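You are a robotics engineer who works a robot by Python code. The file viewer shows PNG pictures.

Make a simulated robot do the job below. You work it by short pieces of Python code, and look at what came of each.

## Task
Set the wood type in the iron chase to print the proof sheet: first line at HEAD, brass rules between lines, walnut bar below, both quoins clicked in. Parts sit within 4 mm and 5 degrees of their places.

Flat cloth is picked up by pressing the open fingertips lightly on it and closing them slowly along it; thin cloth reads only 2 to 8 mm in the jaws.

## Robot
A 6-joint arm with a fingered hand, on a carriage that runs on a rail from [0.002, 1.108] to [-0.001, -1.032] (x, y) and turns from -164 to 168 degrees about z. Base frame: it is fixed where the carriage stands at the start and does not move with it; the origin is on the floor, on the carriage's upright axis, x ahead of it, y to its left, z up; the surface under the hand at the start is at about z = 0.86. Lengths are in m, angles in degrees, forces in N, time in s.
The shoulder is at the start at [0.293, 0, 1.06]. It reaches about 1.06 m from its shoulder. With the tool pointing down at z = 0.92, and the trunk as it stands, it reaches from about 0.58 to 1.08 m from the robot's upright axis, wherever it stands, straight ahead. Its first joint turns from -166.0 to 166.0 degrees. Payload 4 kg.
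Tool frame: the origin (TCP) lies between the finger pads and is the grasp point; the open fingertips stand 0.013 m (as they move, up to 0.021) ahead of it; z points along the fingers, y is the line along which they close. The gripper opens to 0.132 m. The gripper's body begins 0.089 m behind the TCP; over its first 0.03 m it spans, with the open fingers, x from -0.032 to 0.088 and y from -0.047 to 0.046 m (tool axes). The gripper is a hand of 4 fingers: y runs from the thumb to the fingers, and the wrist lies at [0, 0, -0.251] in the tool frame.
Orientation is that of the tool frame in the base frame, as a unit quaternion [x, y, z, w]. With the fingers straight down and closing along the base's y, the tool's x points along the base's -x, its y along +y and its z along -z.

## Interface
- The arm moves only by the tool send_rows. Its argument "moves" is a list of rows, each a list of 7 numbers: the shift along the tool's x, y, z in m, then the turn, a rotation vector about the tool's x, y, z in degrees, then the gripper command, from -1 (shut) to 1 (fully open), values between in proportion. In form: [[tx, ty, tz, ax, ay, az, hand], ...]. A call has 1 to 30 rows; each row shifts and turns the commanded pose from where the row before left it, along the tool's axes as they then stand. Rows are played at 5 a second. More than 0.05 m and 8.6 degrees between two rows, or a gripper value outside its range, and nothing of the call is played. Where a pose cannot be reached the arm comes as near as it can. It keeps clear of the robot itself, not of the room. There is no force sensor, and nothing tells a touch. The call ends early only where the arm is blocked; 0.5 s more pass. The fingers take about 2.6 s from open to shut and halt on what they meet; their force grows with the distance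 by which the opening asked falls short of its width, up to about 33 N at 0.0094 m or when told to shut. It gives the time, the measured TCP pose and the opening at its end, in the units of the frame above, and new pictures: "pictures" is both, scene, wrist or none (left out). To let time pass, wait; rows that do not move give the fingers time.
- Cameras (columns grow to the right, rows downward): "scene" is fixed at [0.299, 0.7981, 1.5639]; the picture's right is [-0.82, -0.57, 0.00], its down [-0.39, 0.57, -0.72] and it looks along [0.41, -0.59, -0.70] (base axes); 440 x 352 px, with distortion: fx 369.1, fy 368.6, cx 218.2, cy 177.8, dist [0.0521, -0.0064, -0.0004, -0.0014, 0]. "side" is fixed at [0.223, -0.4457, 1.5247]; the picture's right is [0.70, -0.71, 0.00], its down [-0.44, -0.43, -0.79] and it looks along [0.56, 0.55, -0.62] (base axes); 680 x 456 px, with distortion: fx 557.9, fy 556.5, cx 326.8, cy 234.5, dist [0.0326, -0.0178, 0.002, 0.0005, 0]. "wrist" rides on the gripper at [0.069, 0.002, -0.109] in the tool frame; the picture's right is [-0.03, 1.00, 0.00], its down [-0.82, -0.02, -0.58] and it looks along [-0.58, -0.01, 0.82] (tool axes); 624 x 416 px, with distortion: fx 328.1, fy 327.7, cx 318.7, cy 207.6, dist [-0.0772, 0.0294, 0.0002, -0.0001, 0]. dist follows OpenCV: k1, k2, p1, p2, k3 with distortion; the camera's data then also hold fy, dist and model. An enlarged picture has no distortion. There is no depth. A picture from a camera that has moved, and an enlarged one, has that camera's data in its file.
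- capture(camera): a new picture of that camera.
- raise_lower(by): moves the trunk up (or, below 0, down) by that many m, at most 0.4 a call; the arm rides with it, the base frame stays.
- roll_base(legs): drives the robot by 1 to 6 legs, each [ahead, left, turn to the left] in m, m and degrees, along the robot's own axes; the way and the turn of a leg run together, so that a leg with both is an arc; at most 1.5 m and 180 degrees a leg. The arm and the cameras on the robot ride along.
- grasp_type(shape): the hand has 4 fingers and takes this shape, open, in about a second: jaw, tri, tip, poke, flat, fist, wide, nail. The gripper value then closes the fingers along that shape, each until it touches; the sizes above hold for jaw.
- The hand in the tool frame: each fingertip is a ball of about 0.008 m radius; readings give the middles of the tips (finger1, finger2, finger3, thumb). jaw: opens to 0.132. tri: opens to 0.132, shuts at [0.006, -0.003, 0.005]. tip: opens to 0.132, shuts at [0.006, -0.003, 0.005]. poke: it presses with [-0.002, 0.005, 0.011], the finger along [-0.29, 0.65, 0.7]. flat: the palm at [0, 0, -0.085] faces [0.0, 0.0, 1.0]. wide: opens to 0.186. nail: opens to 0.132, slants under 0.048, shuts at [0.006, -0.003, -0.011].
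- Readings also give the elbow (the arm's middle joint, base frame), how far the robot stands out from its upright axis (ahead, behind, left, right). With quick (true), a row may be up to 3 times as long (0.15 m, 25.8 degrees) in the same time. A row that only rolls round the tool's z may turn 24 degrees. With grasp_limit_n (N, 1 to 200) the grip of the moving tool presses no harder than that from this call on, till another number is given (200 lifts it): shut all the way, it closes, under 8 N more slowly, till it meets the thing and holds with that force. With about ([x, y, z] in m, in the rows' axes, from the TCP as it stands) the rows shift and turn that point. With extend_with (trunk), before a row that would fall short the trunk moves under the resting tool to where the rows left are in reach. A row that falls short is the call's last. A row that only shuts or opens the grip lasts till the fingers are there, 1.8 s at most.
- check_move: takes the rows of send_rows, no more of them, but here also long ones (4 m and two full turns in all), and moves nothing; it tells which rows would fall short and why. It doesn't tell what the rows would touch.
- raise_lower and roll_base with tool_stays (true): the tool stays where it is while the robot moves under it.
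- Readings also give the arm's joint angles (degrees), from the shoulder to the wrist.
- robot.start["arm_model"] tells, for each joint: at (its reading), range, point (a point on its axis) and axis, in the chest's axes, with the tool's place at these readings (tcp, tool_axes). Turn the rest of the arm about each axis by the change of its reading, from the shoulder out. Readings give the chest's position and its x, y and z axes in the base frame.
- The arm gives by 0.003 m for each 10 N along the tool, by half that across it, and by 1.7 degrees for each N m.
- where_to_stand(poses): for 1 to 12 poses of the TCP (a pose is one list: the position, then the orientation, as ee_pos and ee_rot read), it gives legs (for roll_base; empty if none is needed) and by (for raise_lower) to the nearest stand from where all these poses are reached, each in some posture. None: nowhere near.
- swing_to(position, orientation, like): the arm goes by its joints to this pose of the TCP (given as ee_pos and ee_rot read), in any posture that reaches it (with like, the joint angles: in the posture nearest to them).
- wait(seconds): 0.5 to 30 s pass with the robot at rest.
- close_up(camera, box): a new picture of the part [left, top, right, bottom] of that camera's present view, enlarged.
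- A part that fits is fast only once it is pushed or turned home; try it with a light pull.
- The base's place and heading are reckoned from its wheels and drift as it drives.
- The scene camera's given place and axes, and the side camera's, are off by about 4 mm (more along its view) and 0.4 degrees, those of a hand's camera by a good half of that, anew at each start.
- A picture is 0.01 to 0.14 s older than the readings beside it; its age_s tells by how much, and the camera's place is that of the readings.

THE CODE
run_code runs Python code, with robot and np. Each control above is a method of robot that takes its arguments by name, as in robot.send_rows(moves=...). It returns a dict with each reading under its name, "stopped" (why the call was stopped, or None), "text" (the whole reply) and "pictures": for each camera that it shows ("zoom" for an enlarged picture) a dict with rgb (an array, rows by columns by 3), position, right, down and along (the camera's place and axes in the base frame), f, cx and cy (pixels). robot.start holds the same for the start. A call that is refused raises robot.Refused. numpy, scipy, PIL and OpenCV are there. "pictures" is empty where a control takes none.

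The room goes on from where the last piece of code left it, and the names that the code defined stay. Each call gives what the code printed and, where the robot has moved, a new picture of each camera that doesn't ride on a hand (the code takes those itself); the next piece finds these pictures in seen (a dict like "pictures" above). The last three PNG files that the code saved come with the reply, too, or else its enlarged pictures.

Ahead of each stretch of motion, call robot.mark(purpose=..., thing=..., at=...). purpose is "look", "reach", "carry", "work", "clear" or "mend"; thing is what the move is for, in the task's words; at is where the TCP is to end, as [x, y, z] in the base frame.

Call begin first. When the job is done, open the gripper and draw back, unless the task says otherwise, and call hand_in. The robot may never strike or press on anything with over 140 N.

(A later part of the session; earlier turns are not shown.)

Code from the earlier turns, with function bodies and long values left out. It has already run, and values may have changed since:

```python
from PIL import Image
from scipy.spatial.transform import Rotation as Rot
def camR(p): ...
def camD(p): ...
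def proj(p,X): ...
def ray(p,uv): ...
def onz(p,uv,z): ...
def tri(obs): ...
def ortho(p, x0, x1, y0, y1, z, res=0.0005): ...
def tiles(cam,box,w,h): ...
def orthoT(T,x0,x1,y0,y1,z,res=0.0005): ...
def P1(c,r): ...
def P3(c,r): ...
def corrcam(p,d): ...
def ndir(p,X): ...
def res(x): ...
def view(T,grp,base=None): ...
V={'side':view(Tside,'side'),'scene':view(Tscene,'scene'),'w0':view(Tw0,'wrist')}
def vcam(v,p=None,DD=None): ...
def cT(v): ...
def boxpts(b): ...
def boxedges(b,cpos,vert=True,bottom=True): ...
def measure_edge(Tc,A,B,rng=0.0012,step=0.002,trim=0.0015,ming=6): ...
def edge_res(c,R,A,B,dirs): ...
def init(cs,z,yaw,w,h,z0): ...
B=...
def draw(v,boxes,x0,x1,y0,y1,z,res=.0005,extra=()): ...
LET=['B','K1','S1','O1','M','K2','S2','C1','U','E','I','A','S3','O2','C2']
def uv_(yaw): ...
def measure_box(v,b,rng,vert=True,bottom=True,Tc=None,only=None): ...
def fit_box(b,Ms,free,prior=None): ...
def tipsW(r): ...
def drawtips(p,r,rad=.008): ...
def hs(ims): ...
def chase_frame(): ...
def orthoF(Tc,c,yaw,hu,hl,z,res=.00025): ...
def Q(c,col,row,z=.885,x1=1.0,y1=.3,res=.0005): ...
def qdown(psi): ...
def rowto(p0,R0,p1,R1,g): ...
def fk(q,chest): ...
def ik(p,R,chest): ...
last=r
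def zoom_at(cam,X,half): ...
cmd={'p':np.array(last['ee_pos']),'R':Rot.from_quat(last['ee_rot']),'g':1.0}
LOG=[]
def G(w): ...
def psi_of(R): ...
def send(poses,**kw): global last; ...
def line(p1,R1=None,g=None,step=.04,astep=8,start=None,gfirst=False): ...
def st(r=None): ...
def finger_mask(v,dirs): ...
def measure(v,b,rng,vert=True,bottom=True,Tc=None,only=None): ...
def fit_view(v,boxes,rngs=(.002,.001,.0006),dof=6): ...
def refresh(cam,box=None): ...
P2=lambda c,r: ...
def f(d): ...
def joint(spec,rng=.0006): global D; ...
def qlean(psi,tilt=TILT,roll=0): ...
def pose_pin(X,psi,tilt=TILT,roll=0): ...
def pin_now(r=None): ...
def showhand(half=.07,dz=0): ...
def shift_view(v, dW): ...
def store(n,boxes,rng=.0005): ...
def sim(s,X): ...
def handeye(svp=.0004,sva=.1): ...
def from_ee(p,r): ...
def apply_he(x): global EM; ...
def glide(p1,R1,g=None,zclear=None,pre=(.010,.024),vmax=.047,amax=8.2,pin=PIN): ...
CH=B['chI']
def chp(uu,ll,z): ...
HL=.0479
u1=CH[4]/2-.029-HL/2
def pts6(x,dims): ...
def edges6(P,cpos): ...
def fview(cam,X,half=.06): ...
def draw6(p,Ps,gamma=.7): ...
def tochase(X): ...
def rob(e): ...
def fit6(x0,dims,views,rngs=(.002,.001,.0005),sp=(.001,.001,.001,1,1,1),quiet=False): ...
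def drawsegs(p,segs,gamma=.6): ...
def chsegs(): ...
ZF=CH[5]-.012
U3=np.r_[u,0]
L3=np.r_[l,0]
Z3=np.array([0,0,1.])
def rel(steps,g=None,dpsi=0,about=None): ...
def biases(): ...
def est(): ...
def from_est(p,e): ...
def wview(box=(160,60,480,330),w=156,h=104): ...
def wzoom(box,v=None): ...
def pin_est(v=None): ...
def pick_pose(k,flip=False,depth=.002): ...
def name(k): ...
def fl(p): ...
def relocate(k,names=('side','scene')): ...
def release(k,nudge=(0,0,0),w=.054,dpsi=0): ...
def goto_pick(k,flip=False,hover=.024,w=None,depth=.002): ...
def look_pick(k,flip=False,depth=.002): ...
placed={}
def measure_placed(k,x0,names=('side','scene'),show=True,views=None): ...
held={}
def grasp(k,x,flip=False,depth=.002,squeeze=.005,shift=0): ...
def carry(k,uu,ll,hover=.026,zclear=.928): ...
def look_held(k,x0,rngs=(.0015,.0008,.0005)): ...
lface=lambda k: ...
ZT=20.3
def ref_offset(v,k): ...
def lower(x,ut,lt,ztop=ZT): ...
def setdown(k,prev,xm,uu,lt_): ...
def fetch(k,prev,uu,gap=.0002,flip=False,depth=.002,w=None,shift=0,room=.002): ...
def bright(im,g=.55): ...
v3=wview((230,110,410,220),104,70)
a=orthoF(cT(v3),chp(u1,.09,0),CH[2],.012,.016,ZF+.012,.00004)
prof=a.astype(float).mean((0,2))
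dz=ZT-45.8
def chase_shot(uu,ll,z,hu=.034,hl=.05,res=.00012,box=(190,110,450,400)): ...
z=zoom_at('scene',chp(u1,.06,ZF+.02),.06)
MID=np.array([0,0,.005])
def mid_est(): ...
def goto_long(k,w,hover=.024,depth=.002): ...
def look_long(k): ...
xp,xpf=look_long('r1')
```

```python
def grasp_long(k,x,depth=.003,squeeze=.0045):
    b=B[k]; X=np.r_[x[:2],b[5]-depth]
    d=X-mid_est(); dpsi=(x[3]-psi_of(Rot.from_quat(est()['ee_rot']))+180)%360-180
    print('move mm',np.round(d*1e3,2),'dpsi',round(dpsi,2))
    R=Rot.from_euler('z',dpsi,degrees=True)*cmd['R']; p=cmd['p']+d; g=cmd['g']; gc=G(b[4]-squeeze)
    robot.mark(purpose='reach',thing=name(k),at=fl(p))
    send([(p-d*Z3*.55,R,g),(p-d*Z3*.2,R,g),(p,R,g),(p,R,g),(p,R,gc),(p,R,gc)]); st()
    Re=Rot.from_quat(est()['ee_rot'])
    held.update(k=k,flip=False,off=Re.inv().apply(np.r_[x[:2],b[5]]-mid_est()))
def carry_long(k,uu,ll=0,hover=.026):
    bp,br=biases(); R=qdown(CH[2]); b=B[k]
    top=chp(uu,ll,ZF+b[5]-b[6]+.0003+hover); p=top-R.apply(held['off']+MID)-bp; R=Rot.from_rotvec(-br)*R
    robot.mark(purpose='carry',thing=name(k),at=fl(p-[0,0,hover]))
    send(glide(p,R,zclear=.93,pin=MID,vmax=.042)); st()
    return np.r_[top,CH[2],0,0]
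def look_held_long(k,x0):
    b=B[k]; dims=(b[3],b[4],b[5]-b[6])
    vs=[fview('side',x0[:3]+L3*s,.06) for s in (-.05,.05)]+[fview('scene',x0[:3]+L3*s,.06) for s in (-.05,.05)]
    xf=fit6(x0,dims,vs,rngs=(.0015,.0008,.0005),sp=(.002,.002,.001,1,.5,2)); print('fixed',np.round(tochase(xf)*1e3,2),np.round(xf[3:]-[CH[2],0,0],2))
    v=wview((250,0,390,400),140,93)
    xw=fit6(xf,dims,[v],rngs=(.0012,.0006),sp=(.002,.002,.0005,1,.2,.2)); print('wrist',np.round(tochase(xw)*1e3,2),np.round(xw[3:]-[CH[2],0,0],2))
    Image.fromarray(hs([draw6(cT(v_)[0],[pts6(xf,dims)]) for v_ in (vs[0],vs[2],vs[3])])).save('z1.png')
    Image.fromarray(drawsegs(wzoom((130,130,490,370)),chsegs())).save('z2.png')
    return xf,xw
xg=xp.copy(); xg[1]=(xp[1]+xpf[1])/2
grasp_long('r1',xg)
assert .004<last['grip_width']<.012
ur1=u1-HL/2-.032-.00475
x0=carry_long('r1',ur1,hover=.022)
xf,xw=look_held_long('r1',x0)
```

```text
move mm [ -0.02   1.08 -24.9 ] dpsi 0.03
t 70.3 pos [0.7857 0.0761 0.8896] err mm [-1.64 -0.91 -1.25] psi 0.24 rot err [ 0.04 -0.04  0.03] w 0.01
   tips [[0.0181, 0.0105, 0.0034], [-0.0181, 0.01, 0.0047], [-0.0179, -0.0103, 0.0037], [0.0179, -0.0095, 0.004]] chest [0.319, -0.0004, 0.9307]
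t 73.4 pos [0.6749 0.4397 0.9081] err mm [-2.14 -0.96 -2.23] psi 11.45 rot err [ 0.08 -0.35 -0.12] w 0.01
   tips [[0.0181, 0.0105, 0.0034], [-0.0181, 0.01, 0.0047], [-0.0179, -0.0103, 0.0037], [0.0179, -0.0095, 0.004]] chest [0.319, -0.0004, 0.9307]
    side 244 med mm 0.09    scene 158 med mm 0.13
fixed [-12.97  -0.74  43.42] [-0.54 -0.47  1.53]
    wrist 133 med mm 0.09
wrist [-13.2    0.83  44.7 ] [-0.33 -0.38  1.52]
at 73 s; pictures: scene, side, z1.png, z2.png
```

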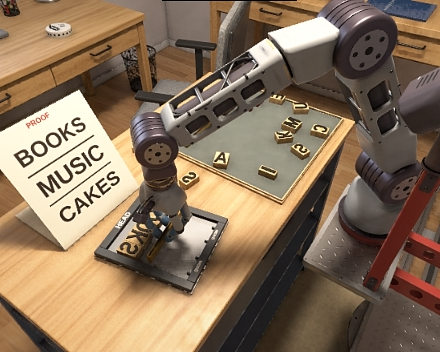

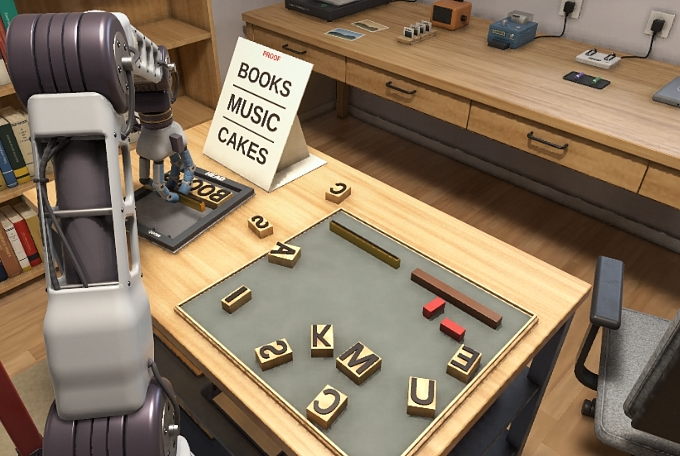

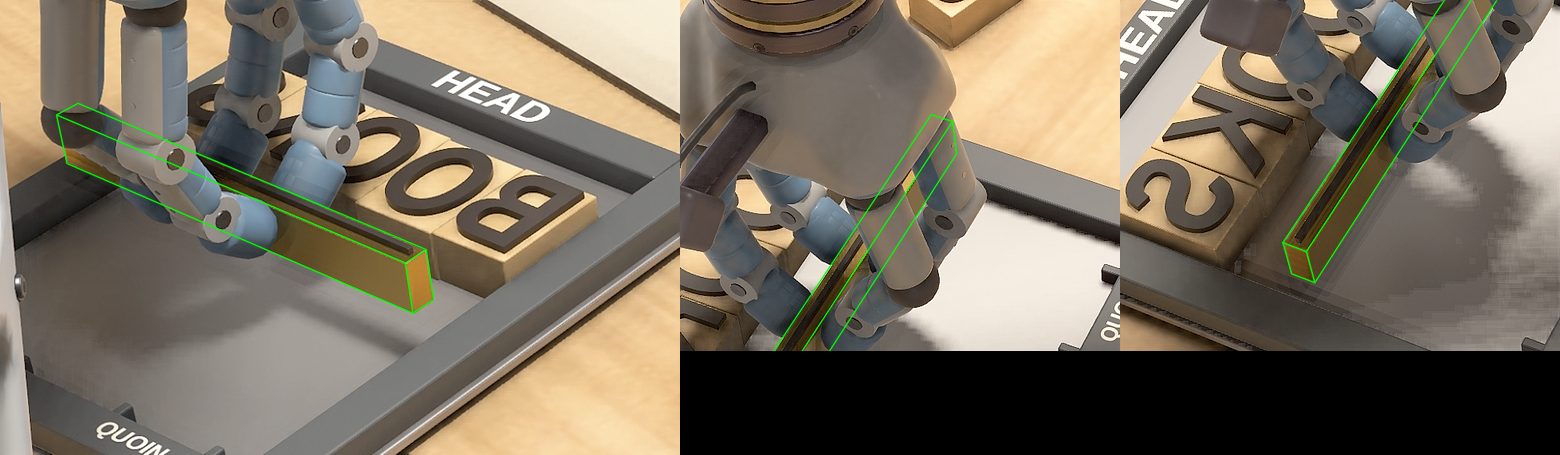

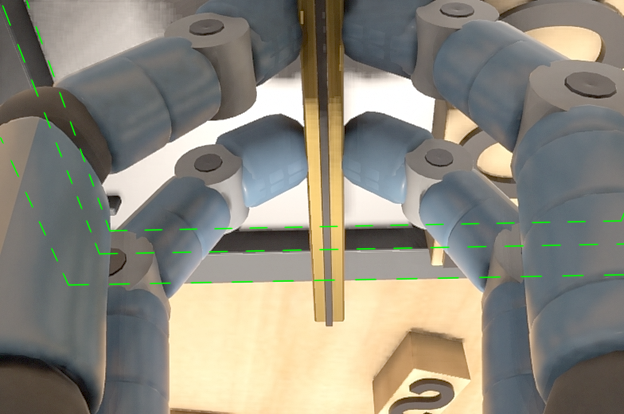

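```python
dz=20.2-43.4
send(rel([(0,.6,-6),(0,.6,-11),(0,.6,-16),(0,.6,-20.5),(0,.6,dz)],dpsi=.45,about=xf[:3])); st()
y=xf.copy(); y[:3]+=L3*.0006+Z3*dz*1e-3; y[3]+=.45
xf,xw=look_held_long('r1',y)
```

```text
t 74.6 pos [0.6765 0.4404 0.8862] err mm [-0.4  -0.85 -0.93] psi 11.77 rot err [ 0.07 -0.19  0.  ] w 0.01
   tips [[0.0181, 0.0105, 0.0034], [-0.0181, 0.01, 0.0047], [-0.0179, -0.0103, 0.0037], [0.0179, -0.0095, 0.004]] chest [0.3191, -0.0004, 0.9306]
    side 216 med mm 0.11    scene 144 med mm 0.14
fixed [-12.46  -0.22  20.91] [-0.11 -0.29  1.84]
    wrist 133 med mm 0.05
wrist [-12.75   2.08  22.22] [ 0.13 -0.19  1.83]
at 75 s; pictures: scene, side, z1.png, z2.png
```

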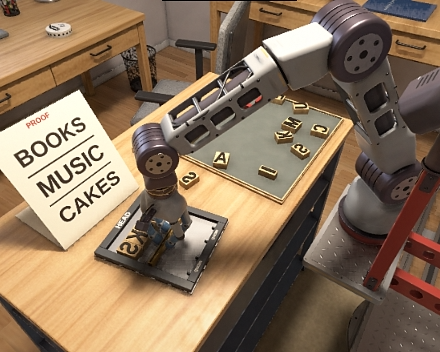

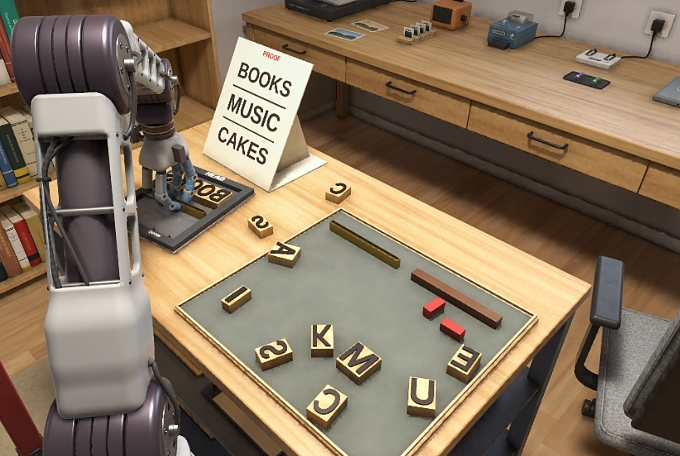

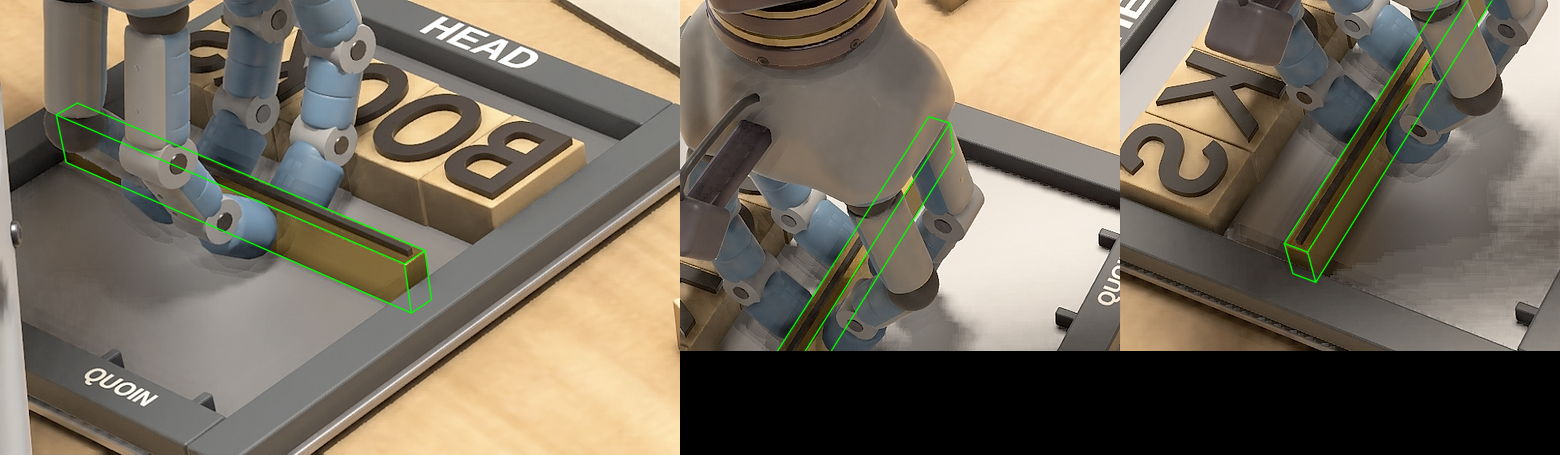

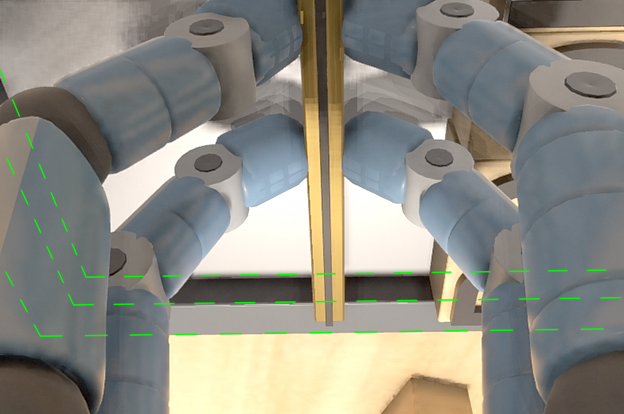

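```python
def release_long(k,dz=0,w=.016,lift=24):
    robot.mark(purpose='clear',thing=name(k),at=fl(cmd['p']+[0,0,lift*1e-3]))
    g=G(w); pre=[(0,0,dz)] if dz else []
    return rel(pre+[(0,0,dz,g),(0,0,dz,g),(0,0,dz+10,g),(0,0,lift,g)])
def push_pose(uu,ll,zz,w=.06,roll=-20):
    """ball centre between the two foot-side tips at chase coordinates (mm)"""
    bp,br=biases(); R=qlean(CH[2],0,roll); tip=np.array([0,-(w/2+.008),.005])
    return chp(uu*1e-3,ll*1e-3,ZF+zz*1e-3)-R.apply(tip)-bp,Rot.from_rotvec(-br)*R
send(release_long('r1',-.5))
p,R=push_pose(-33,0,36)
robot.mark(purpose='reach',thing='first brass rule',at=fl(push_pose(-31,0,14)[0]))
g=G(.06)
P_=line(p,R,g,astep=7)+[(*push_pose(-32,0,25),g),(*push_pose(-31.5,0,17),g),(*push_pose(-31,0,14),g)]
send(P_); st()
T=tipsW(est()); print([np.round(tochase(t)*1e3,1) for t in T])
Image.fromarray(hs([drawtips(zoom_at(c_,chp(0,0,ZF+.02),.1),est()) for c_ in ('side','scene')])).save('z1.png')
```

```text
t 78.2 pos [0.6909 0.4421 0.8975] err mm [-2.13 -1.51 -0.73] psi 11.43 rot err [-0.14 -0.29 -0.12] w 0.0594
   tips [[0.0184, 0.0383, 0.0064], [-0.0182, 0.0389, 0.0047], [-0.0175, -0.0385, 0.0051], [0.0185, -0.0381, 0.0051]] chest [0.319, -0.0004, 0.9306]
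[array([41. , 18.1, 38.9]), array([ 40.9, -18.5,  40.8]), array([-31.6, -17.8,  13.9]), array([-31.3,  18.2,  14. ])]
at 78 s; pictures: scene, side, z1.png
```

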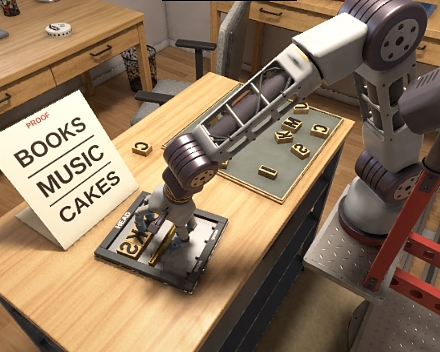

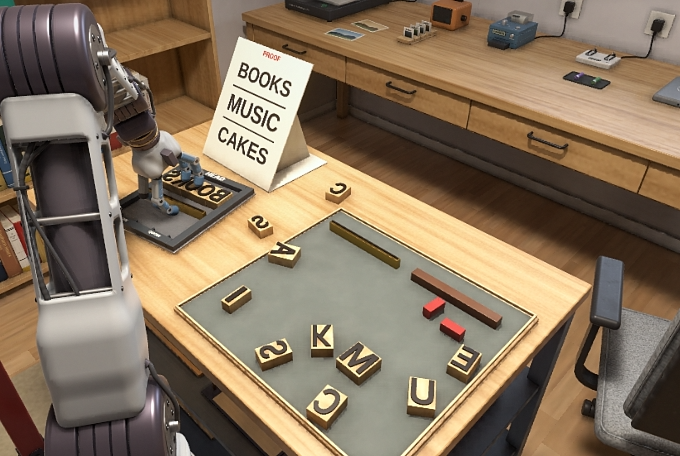

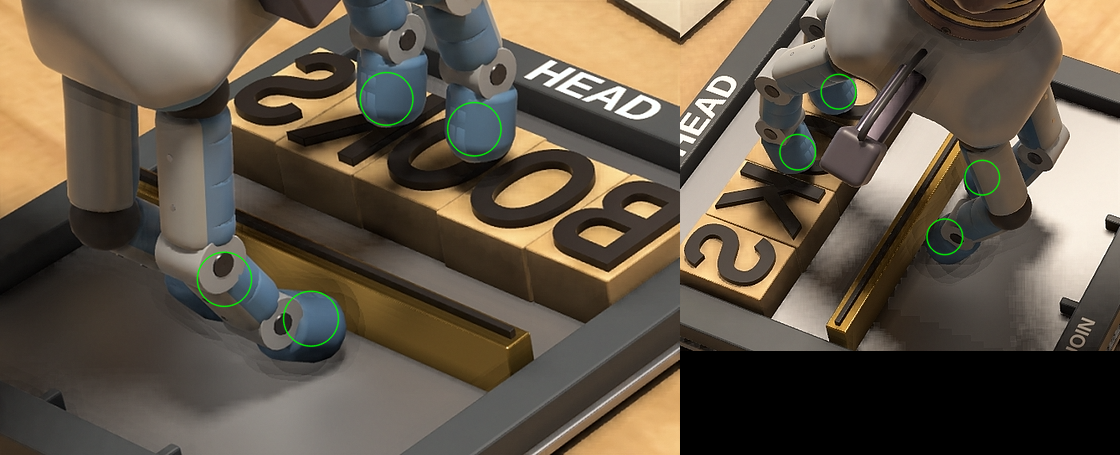

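```python
robot.mark(purpose='work',thing='first brass rule and first line',at=fl(cmd['p']+U3*.065))
send(rel([(s,0,0) for s in (4,8,13,19,25,31,35,39,44,49,54,58,61,63)])); st()
def chase_ortho(names=('scene','side'),z=.02,res=.0003):
    ims=[]
    for n in names:
        T=tiles(n,[85,180,240,305],88,70) if n=='scene' else tiles(n,[100,150,270,260],113,76)
        v=view(T,n); V['c_'+n]=v
        ims.append(bright(orthoF(cT(v),chp(0,0,0),CH[2],.125,.11,ZF+z,res),.8))
    return hs(ims)
Image.fromarray(chase_ortho()).save('z1.png')
Image.fromarray(chase_shot(.06,-.03,.02,.06,.07,.0002,box=(200,0,560,380))).save('z2.png')
```

```text
t 81.8 pos [0.7539 0.456  0.8961] err mm [-0.91  0.01 -2.13] psi 11.58 rot err [ 0.1  -0.16 -0.26] w 0.0596
   tips [[0.0184, 0.0383, 0.0064], [-0.0182, 0.0389, 0.0047], [-0.0175, -0.0385, 0.0051], [0.0185, -0.0381, 0.0051]] chest [0.319, -0.0004, 0.9307]
at 82 s; pictures: scene, side, z1.png, z2.png
```

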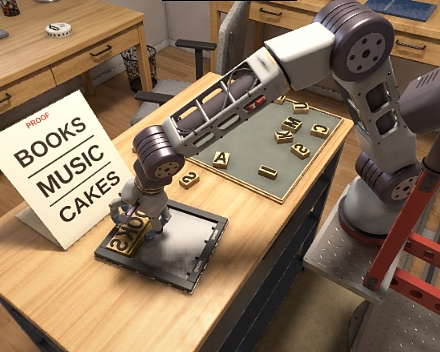

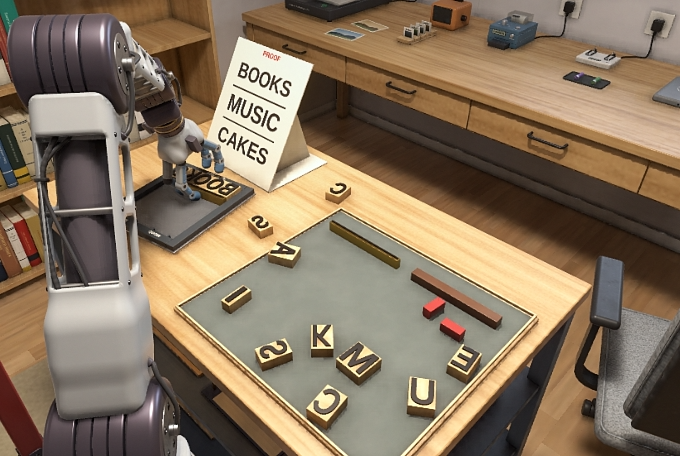

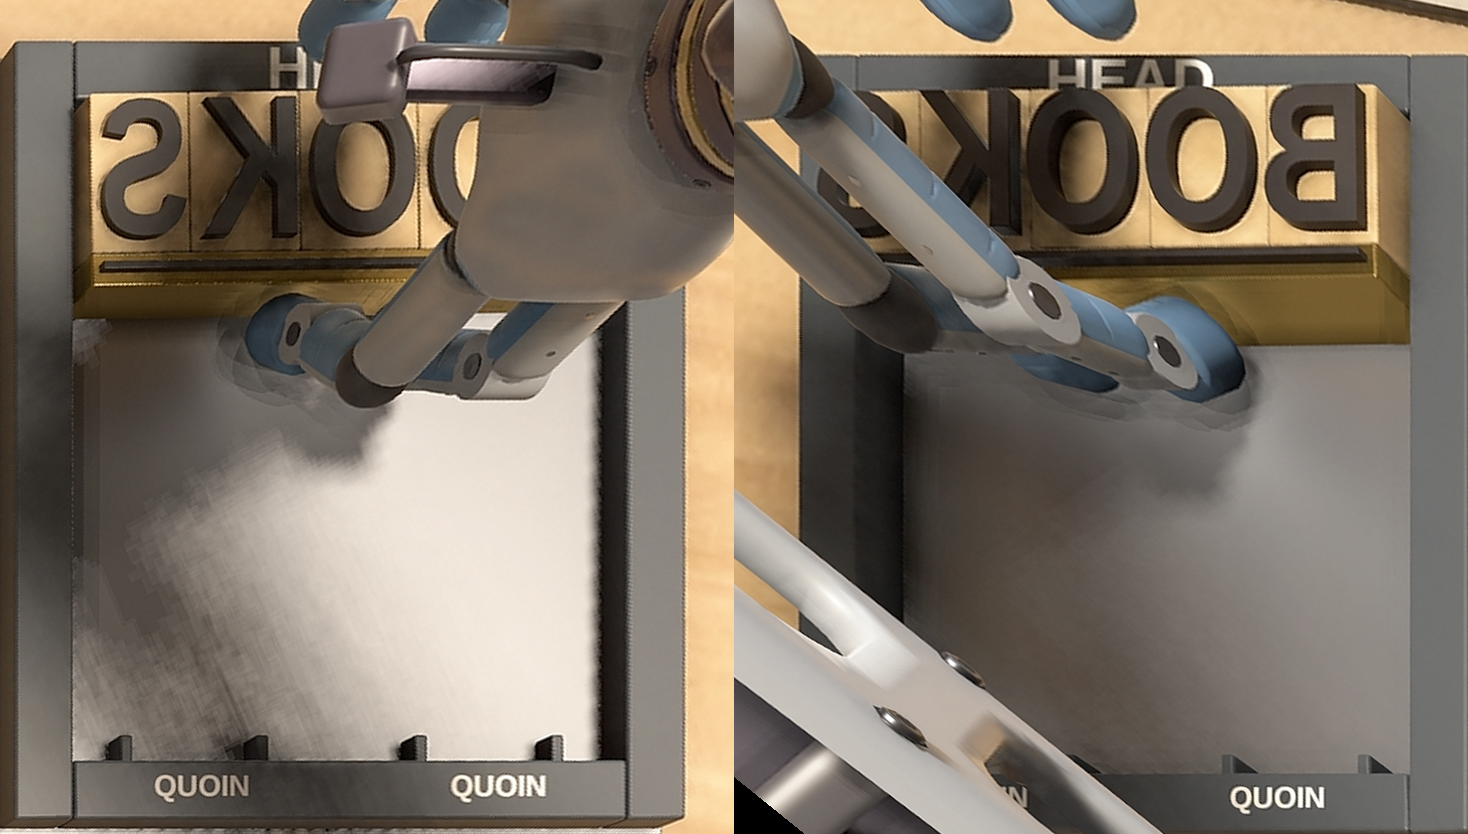

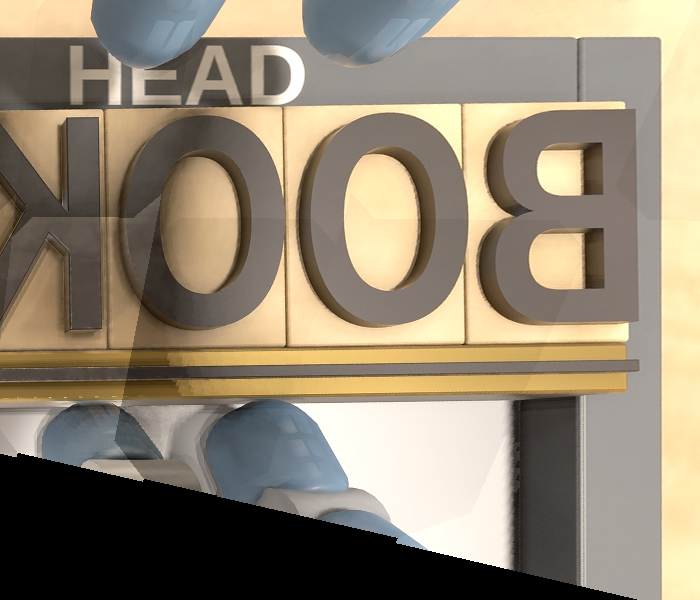

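```python
send(rel([(1.5,0,0),(2.7,0,0)])); st()
robot.mark(purpose='clear',thing='first brass rule',at=fl(cmd['p']-U3*.005+[0,0,.028]))
send(rel([(-3,0,2),(-5,0,12),(-6,0,28)]))
goto_pick('M',w=.054); xp=look_pick('M')
Image.fromarray(chase_ortho()).save('z2.png')
```

```text
t 82.5 pos [0.7559 0.4563 0.8956] err mm [-1.55 -0.22 -2.63] psi 11.58 rot err [ 0.1  -0.16 -0.26] w 0.0599
   tips [[0.0184, 0.0383, 0.0064], [-0.0182, 0.0389, 0.0047], [-0.0175, -0.0385, 0.0051], [0.0185, -0.0381, 0.0051]] chest [0.319, -0.0004, 0.9307]
t 86.9 pos [ 0.6337 -0.0947  0.9249] err mm [-0.53 -1.95  0.52] psi -1.73 rot err [-0.17  0.34 -0.12] w 0.0535
   tips [[0.018, 0.0361, 0.0056], [-0.018, 0.0345, 0.0053], [-0.0179, -0.0348, 0.005], [0.0184, -0.035, 0.0046]] chest [0.319, -0.0004, 0.9307]
    wrist 114 med mm 0.07
seen minus model mm [-0.74  0.16 -0.72] yaw 0.02
at 87 s; pictures: scene, side, z1.png, z2.png
```

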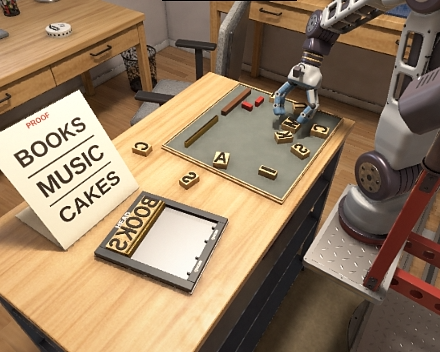

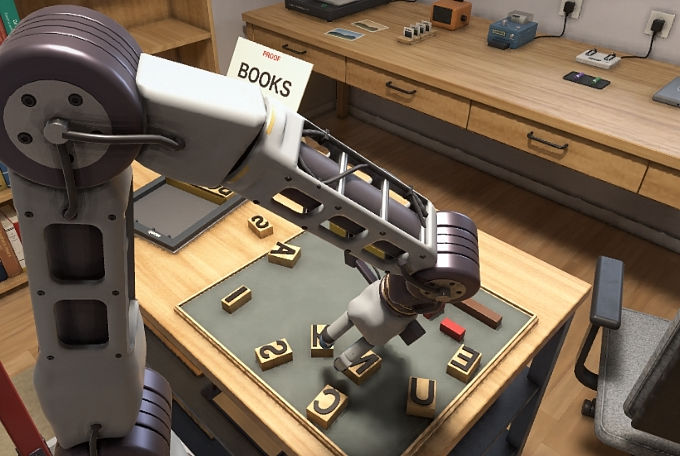

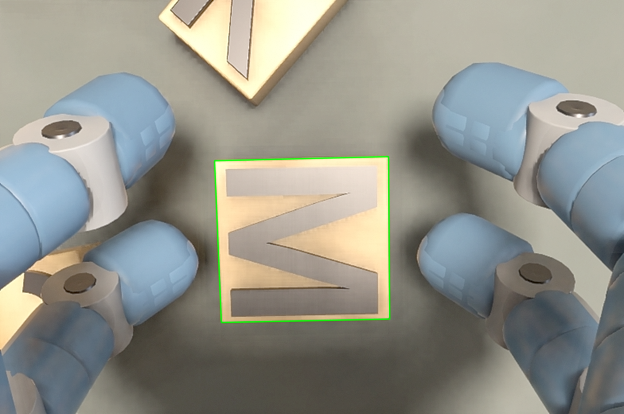

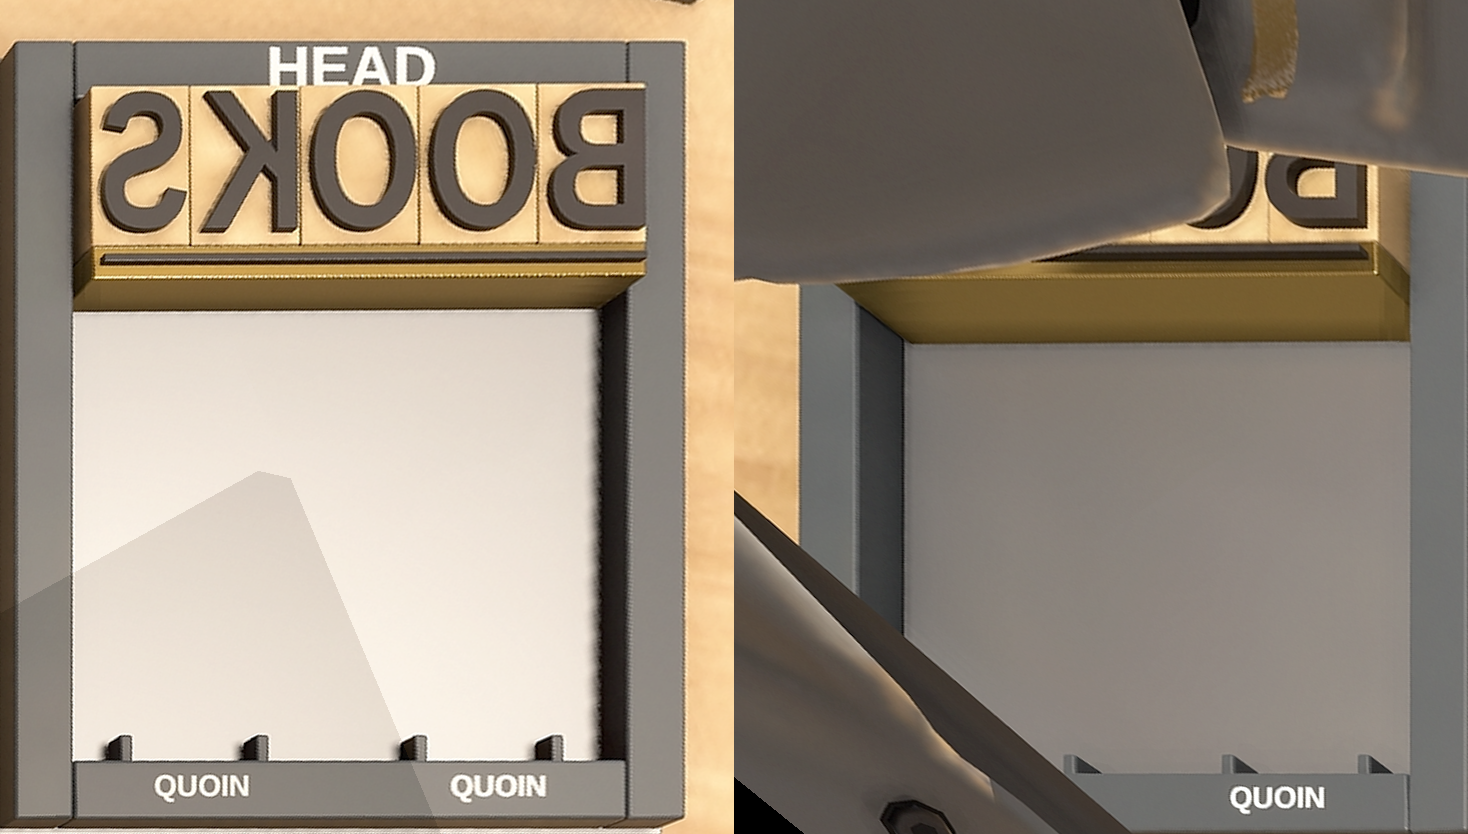

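```python
def look_held(k,x0,rngs=(.0012,.0007,.0004)):
    b=B[k]; dims=(b[3],b[4],b[5]-b[6]); x0=x0.copy()
    x0[:3]=pin_est()+Rot.from_quat(est()['ee_rot']).apply(held['off'])+Z3*.0002
    vs=[wview((190,130,450,310)),fview('side',x0[:3]),fview('scene',x0[:3])]
    # coarse search across the pinch, where the letter may have slid as the fingers closed
    best=None
    for du in (-.001,0,.001):
        x=x0.copy(); x[:3]+=U3*du
        x=fit6(x,dims,vs[:1],rngs=rngs,sp=(.002,.002,.0002,1,.4,.4),quiet=True)
        P=pts6(x,dims); c_=vcam(vs[0]); Tc=cT(vs[0])
        sc=sum((np.abs(edge_res(c_,camR(c_),P[i],P[(i+1)%4],measure_edge(Tc,P[i],P[(i+1)%4],.0004,step=.0015,ming=2.)))<.00012).sum() for i in range(4))
        if best is None or sc>best[0]: best=(sc,x)
    xw=best[1]; print('wrist',best[0],np.round(tochase(xw)*1e3,2),np.round(xw[3:]-[CH[2],0,0],2),'expected',np.round(tochase(x0)*1e3,2))
    xf=fit6(xw,dims,vs[1:],rngs=(.0012,.0006),sp=(.001,.001,.0007,.5,.5,.5)); print('fixed',np.round(tochase(xf)*1e3,2),np.round(xf[3:]-[CH[2],0,0],2))
    wz=wzoom((200,150,440,330))
    Image.fromarray(hs([draw6(wz,[pts6(xw,dims)])]+[draw6(cT(v)[0],[pts6(xf,dims)]) for v in vs[1:]])).save('z1.png')
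    return xw,xf
u2=.0422-.0278-.024
g=grasp('M',xp); assert .041<g<.049
lt_=-.0841+.0014+B['M'][3]/2
x0=carry('M',u2,lt_+.0015)
xw,xf=look_held('M',x0); print(u2,lt_)
```

```text
move mm [ -1.1    0.49 -25.2 ] dpsi 0.01
t 89.1 pos [ 0.6336 -0.0927  0.8987] err mm [ 0.47 -0.44 -0.49] psi -1.61 rot err [ 0.    0.   -0.16] w 0.0424
   tips [[0.0182, 0.0292, 0.0048], [-0.0186, 0.0309, 0.0064], [-0.0174, -0.0308, 0.0064], [0.0184, -0.029, 0.0054]] chest [0.319, -0.0004, 0.9307]
pair gap mm 45.7
t 92.6 pos [0.6869 0.3951 0.9219] err mm [-2.99 -0.5  -1.62] psi 11.35 rot err [ 0.   -0.13 -0.05] w 0.0429
   tips [[0.0182, 0.0292, 0.0048], [-0.0187, 0.0299, 0.0046], [-0.018, -0.0295, 0.0053], [0.0184, -0.029, 0.0054]] chest [0.319, -0.0004, 0.9307]
wrist 99 [ -9.17 -58.93  46.24] [ 0.23 -0.65  0.03] expected [-10.03 -58.26  45.94]
    side 98 med mm 0.11    scene 87 med mm 0.09
fixed [ -9.37 -58.75  46.09] [ 0.15 -1.73  0.58]
-0.009599999999999997 -0.05986812961215444
at 93 s; pictures: scene, side, z1.png
```

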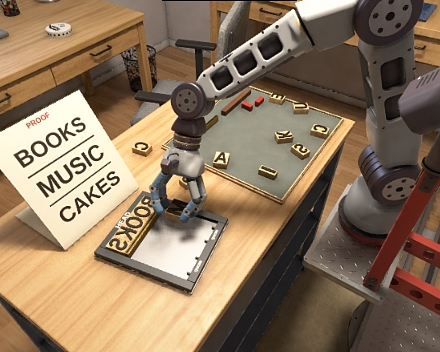

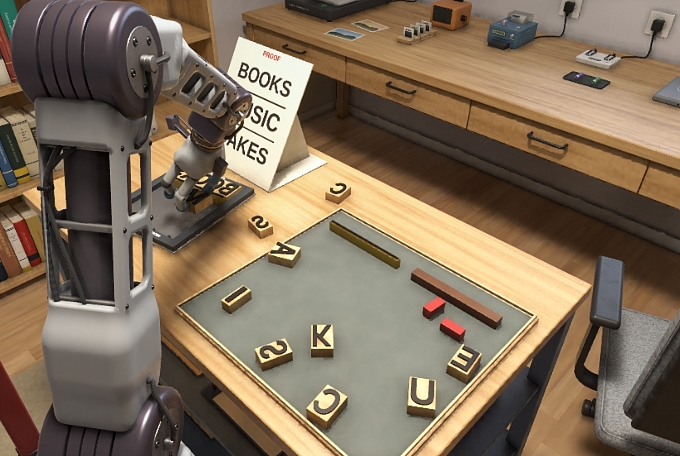

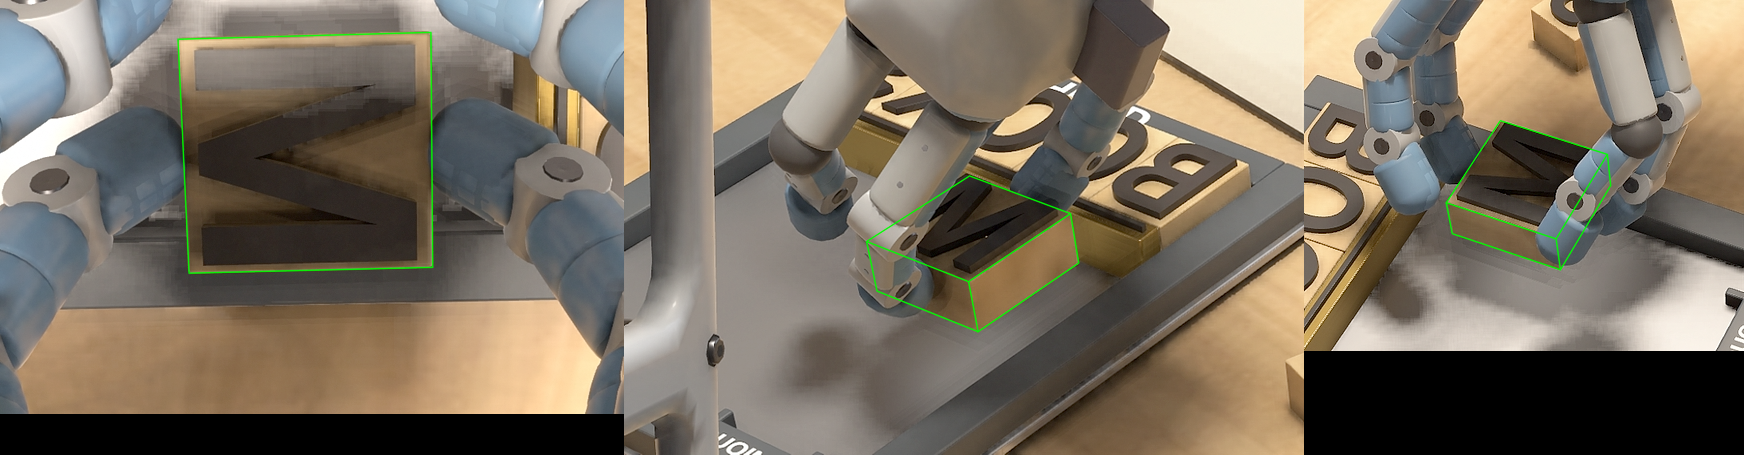

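```python
ZT=20.1
def lower(x,ut,lt,ztop=None,side=1.6):
    ztop=ztop or ZT
    t=tochase(x)*1e3; du,dl,dz=ut*1e3-t[0],lt*1e3-t[1],ztop-t[2]; dpsi=-((x[3]-CH[2]+90)%180-90)
    print('lower',round(du,2),round(dl,2),round(dz,2),round(dpsi,2))
    send(rel([(du,dl+side,dz*.25),(du,dl+side,dz*.55),(du,dl+side*.9,dz*.82),(du,dl+side*.45,dz*.96),(du,dl,dz)],dpsi=dpsi,about=x[:3])); st()
    y=x.copy(); y[:3]=chp(ut,lt,ZF+ztop*1e-3); y[3]+=dpsi; return y
def setdown(k,prev,xm,uu,lt_,side=1.5):
    y=lower(xm,uu,lt_,side=side)
    xw,xf=look_held(k,y); xm=xw.copy()
    if prev:
        o=ref_offset(wview((190,200,450,400)),prev); xm[:3]-=L3*o[1]*1e-3*.7
    zt=tochase(xw)[2]*1e3
    xm[2]=ZF+ZT*1e-3; xm[4:]=0; placed[k]=xm
    print(k,'at',np.round(tochase(xm)*1e3,2),'gap',round((tochase(xm)[1]-B[k][3]/2-(lface(prev) if prev else -.0841))*1e3,2))
    Image.fromarray(bright(wzoom((200,150,440,330))['rgb'],.6)).save('z2.png')
    assert abs(zt-ZT)<1.8 and np.abs(xw[4:]).max()<2.5
setdown('M',None,(xw+xf)/2,u2,lt_,side=.6)
release('M')
xm,lt_=fetch('U','M',u2,gap=.0005,room=.0015)
```

```text
lower -0.33 -1.03 -26.06 -0.19
t 94.1 pos [0.689  0.3954 0.8961] err mm [-0.82  0.87 -1.35] psi 11.35 rot err [ 0.09 -0.13 -0.21] w 0.0423
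   tips [[0.0182, 0.0292, 0.0048], [-0.0187, 0.0299, 0.0046], [-0.018, -0.0295, 0.0053], [0.0184, -0.029, 0.0054]] chest [0.3189, -0.0004, 0.9307]
wrist 94 [ -8.71 -59.25  20.36] [-0.31 -1.49  0.23] expected [ -9.59 -58.91  19.92]
    side 58 med mm 0.08    scene 87 med mm 0.08
fixed [ -9.14 -59.24  20.52] [-0.22 -0.8   0.39]
M at [ -8.71 -59.25  20.1 ] gap 2.01
t 99.1 pos [ 0.6429 -0.1937  0.9238] err mm [-0.84  0.27 -0.18] psi 34.32 rot err [-0.03  0.    0.1 ] w 0.0532
   tips [[0.0181, 0.0347, 0.0052], [-0.0179, 0.0354, 0.005], [-0.0181, -0.0351, 0.0049], [0.0182, -0.0352, 0.005]] chest [0.3189, -0.0003, 0.9307]
    wrist 92 med mm 0.05
seen minus model mm [-0.88  0.56  0.11] yaw -0.09
    scene 200 med mm 0.07
M placed u,l,z [ -9.04 -60.48  19.57] yaw -0.09 left face -37.65
move mm [ -1.09   0.3  -24.45] dpsi -0.01
t 101.0 pos [ 0.6423 -0.1942  0.8982] err mm [-0.35 -0.54 -1.33] psi 34.33 rot err [ 0.02 -0.15  0.11] w 0.0428
   tips [[0.0181, 0.0279, 0.0048], [-0.0182, 0.0306, 0.0053], [-0.0177, -0.0305, 0.0059], [0.0186, -0.0293, 0.0052]] chest [0.319, -0.0004, 0.9307]
pair gap mm 45.1
t 105.0 pos [0.6796 0.4328 0.9184] err mm [-1.84 -1.41 -4.41] psi 11.36 rot err [-0.02 -0.42 -0.09] w 0.0421
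   tips [[0.0181, 0.029, 0.0045], [-0.0187, 0.0303, 0.0056], [-0.0183, -0.0309, 0.0048], [0.0186, -0.0293, 0.0052]] chest [0.319, -0.0004, 0.9307]
wrist 63 [ -9.15 -18.86  45.16] [-0.04 -0.19 -0.05] expected [ -9.86 -18.25  45.08]
    side 78 med mm 0.2    scene 51 med mm 0.12
fixed [ -8.81 -19.64  45.05] [0.11 0.45 0.5 ]
    wrist 115 med mm 0.11
ref M seen off by [ 0.83 -0.39  0.62] 0.07
target -9.6 -19.45
at 105 s; pictures: scene, side, z2.png, z3.png, z1.png
```

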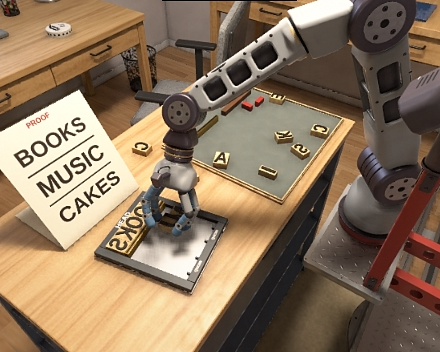

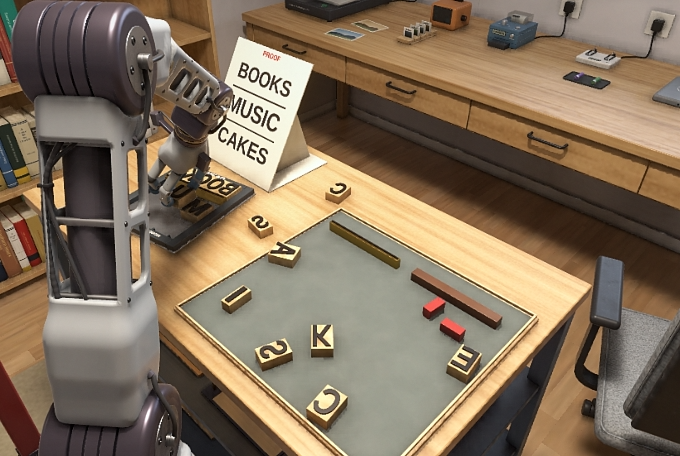

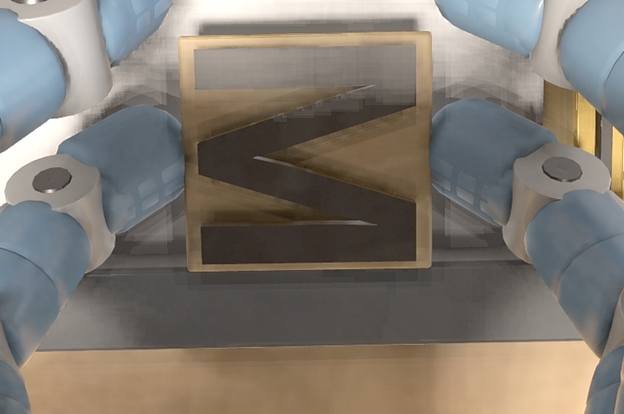

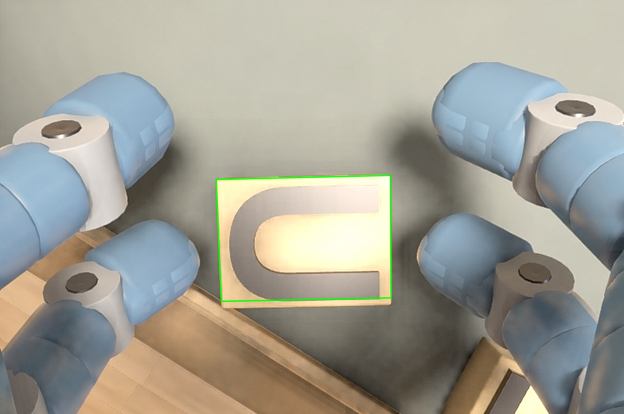

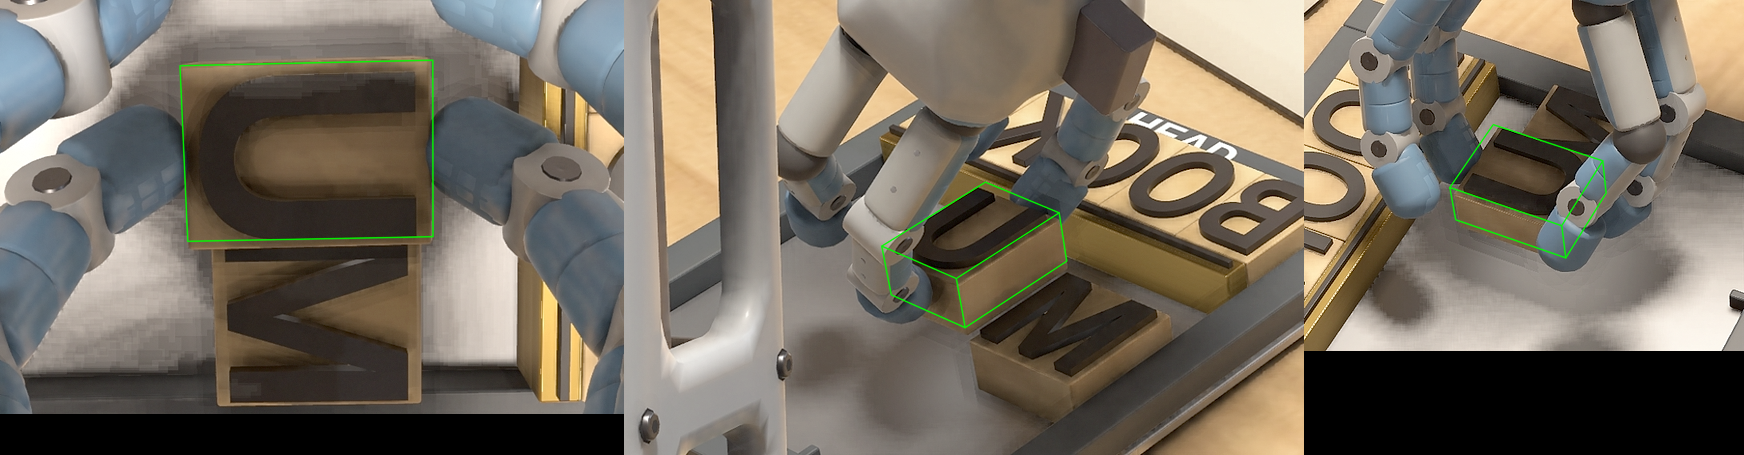

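```python
v=wview((230,160,410,400),104,70)
a=bright(orthoF(cT(v),chp(u2,-.02,0),CH[2],.032,.03,ZF+.0453,.0001))
b_=bright(orthoF(cT(v),chp(u2,-.065,0),CH[2],.032,.03,ZF+.020,.0001))
v2=wview((230,310,410,416),104,70)
c_=bright(orthoF(cT(v2),chp(u2,-.085,0),CH[2],.032,.02,ZF+.012,.0001))
Image.fromarray(hs([a,b_,c_])).save('z1.png'); print(tochase(vcam(v)['position'])*1e3)
print({k:round(B[k][3]*1e3,1) for k in LET})
```

```text
[ -7.2272   3.4391 185.4604]
{'B': np.float64(32.3), 'K1': np.float64(32.9), 'S1': np.float64(29.5), 'O1': np.float64(35.4), 'M': np.float64(45.7), 'K2': np.float64(32.8), 'S2': np.float64(29.4), 'C1': np.float64(33.8), 'U': np.float64(34.2), 'E': np.float64(30.8), 'I': np.float64(19.9), 'A': np.float64(38.2), 'S3': np.float64(29.2), 'O2': np.float64(35.0), 'C2': np.float64(33.6)}
at 105 s; pictures: z1.png
```

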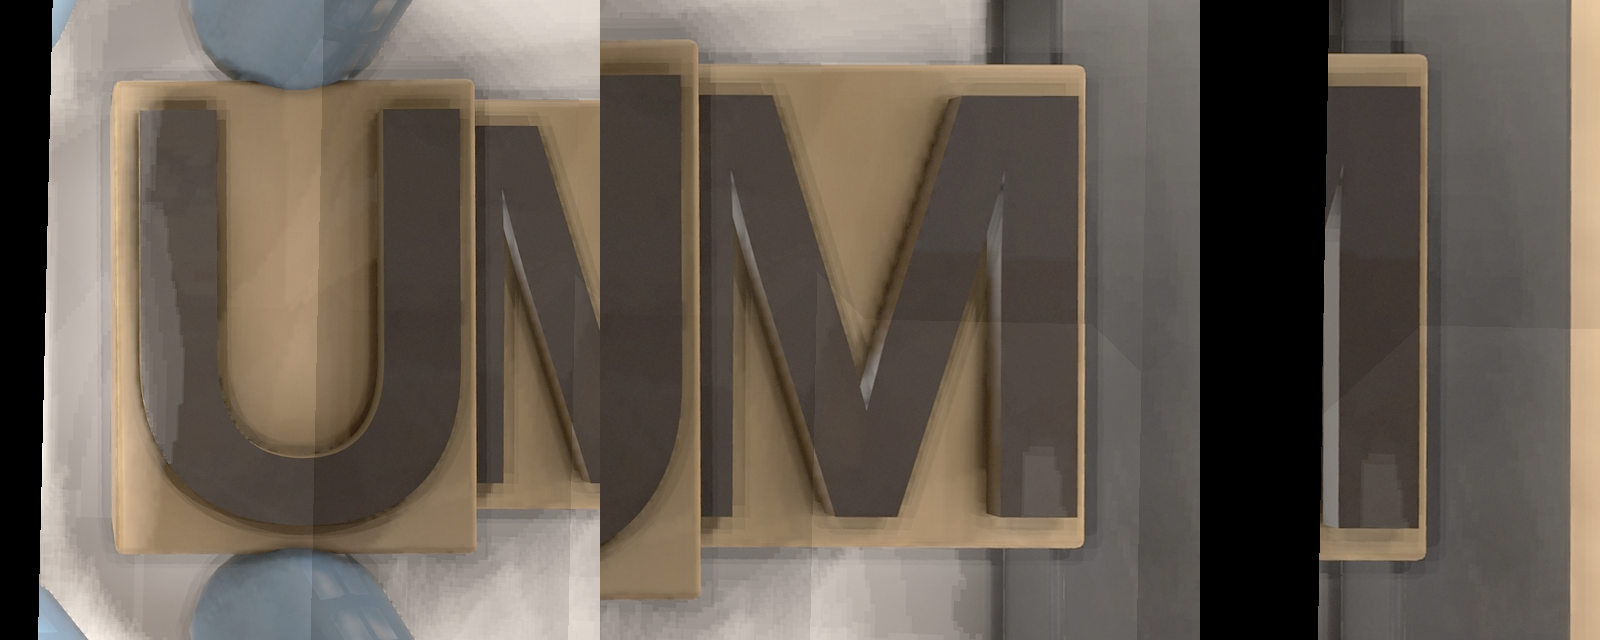

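```python
B['U'][3]=.0365
dims=(.0365,.0479,.0196)
x0=np.r_[chp(-.009,-.020,ZF+.043),CH[2],0,0]
vs=[fview('side',x0[:3]),fview('scene',x0[:3])]
for z0 in (.0425,.045):
    x0[2]=ZF+z0
    xf=fit6(x0,dims,vs,rngs=(.0015,.0008,.0005),sp=(.002,.002,.003,.5,1,1)); print('fixed',np.round(tochase(xf)*1e3,2),np.round(xf[3:]-[CH[2],0,0],2))
x0[2]=ZF+.043
xf=fit6(x0,dims,vs,rngs=(.0015,.0008,.0005),sp=(.002,.002,.003,.5,1,1))
Image.fromarray(hs([draw6(cT(v_)[0],[pts6(xf,dims)]) for v_ in vs])).save('z1.png')
for c_,r_ in LOG[-14:]: print(np.round(c_['p'],3),np.round((np.array(r_['ee_pos'])-c_['p'])*1e3,1), np.round((fk(r_['joint angles'],np.array(r_['chest position']))[0]-c_['p'])*1e3,1))
```

```text
side 90 med mm 0.23    scene 77 med mm 0.15
fixed [-10.17 -20.14  42.82] [-0.05  0.02  1.31]
    side 93 med mm 0.15    scene 77 med mm 0.17
fixed [-10.44 -19.85  43.22] [ 0.41 -0.53  0.61]
    side 90 med mm 0.22    scene 77 med mm 0.13
[0.677 0.441 0.887] [-0.4 -0.9 -0.9] [-1.  -0.7 -0.8]
[0.677 0.441 0.911] [-1.6 -0.4 -0.5] [-1.3 -1.  -0.9]
[0.693 0.444 0.898] [-2.1 -1.5 -0.7] [-1.8 -1.4 -0.7]
[0.755 0.456 0.898] [-0.9  0.  -2.1] [-1.5 -0.4 -1.7]
[0.757 0.457 0.898] [-1.6 -0.2 -2.6] [-2.  -1.3 -1.5]
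[0.752 0.455 0.926] [-1.   0.9 -2.3] [-1.5 -0.8 -2. ]
[ 0.634 -0.093  0.924] [-0.5 -1.9  0.5] [-0.1 -1.6  0.4]
[ 0.633 -0.092  0.899] [ 0.5 -0.4 -0.5] [-0.3 -0.8 -0.4]
[0.69  0.396 0.924] [-3.  -0.5 -1.6] [-2.1 -0.8 -1.2]
[0.69  0.395 0.897] [-0.8  0.9 -1.4] [-2.2 -0.6 -2.3]
[0.69  0.395 0.921] [-1.4 -0.1 -3.8] [-2.1 -0.8 -3.1]
[ 0.644 -0.194  0.924] [-0.8  0.3 -0.2] [-0.4 -1.  -0.7]
[ 0.643 -0.194  0.9  ] [-0.4 -0.5 -1.3] [ 0.4 -1.6 -0.3]
[0.681 0.434 0.923] [-1.8 -1.4 -4.4] [-1.8 -1.4 -3. ]
at 105 s; pictures: z1.png
```

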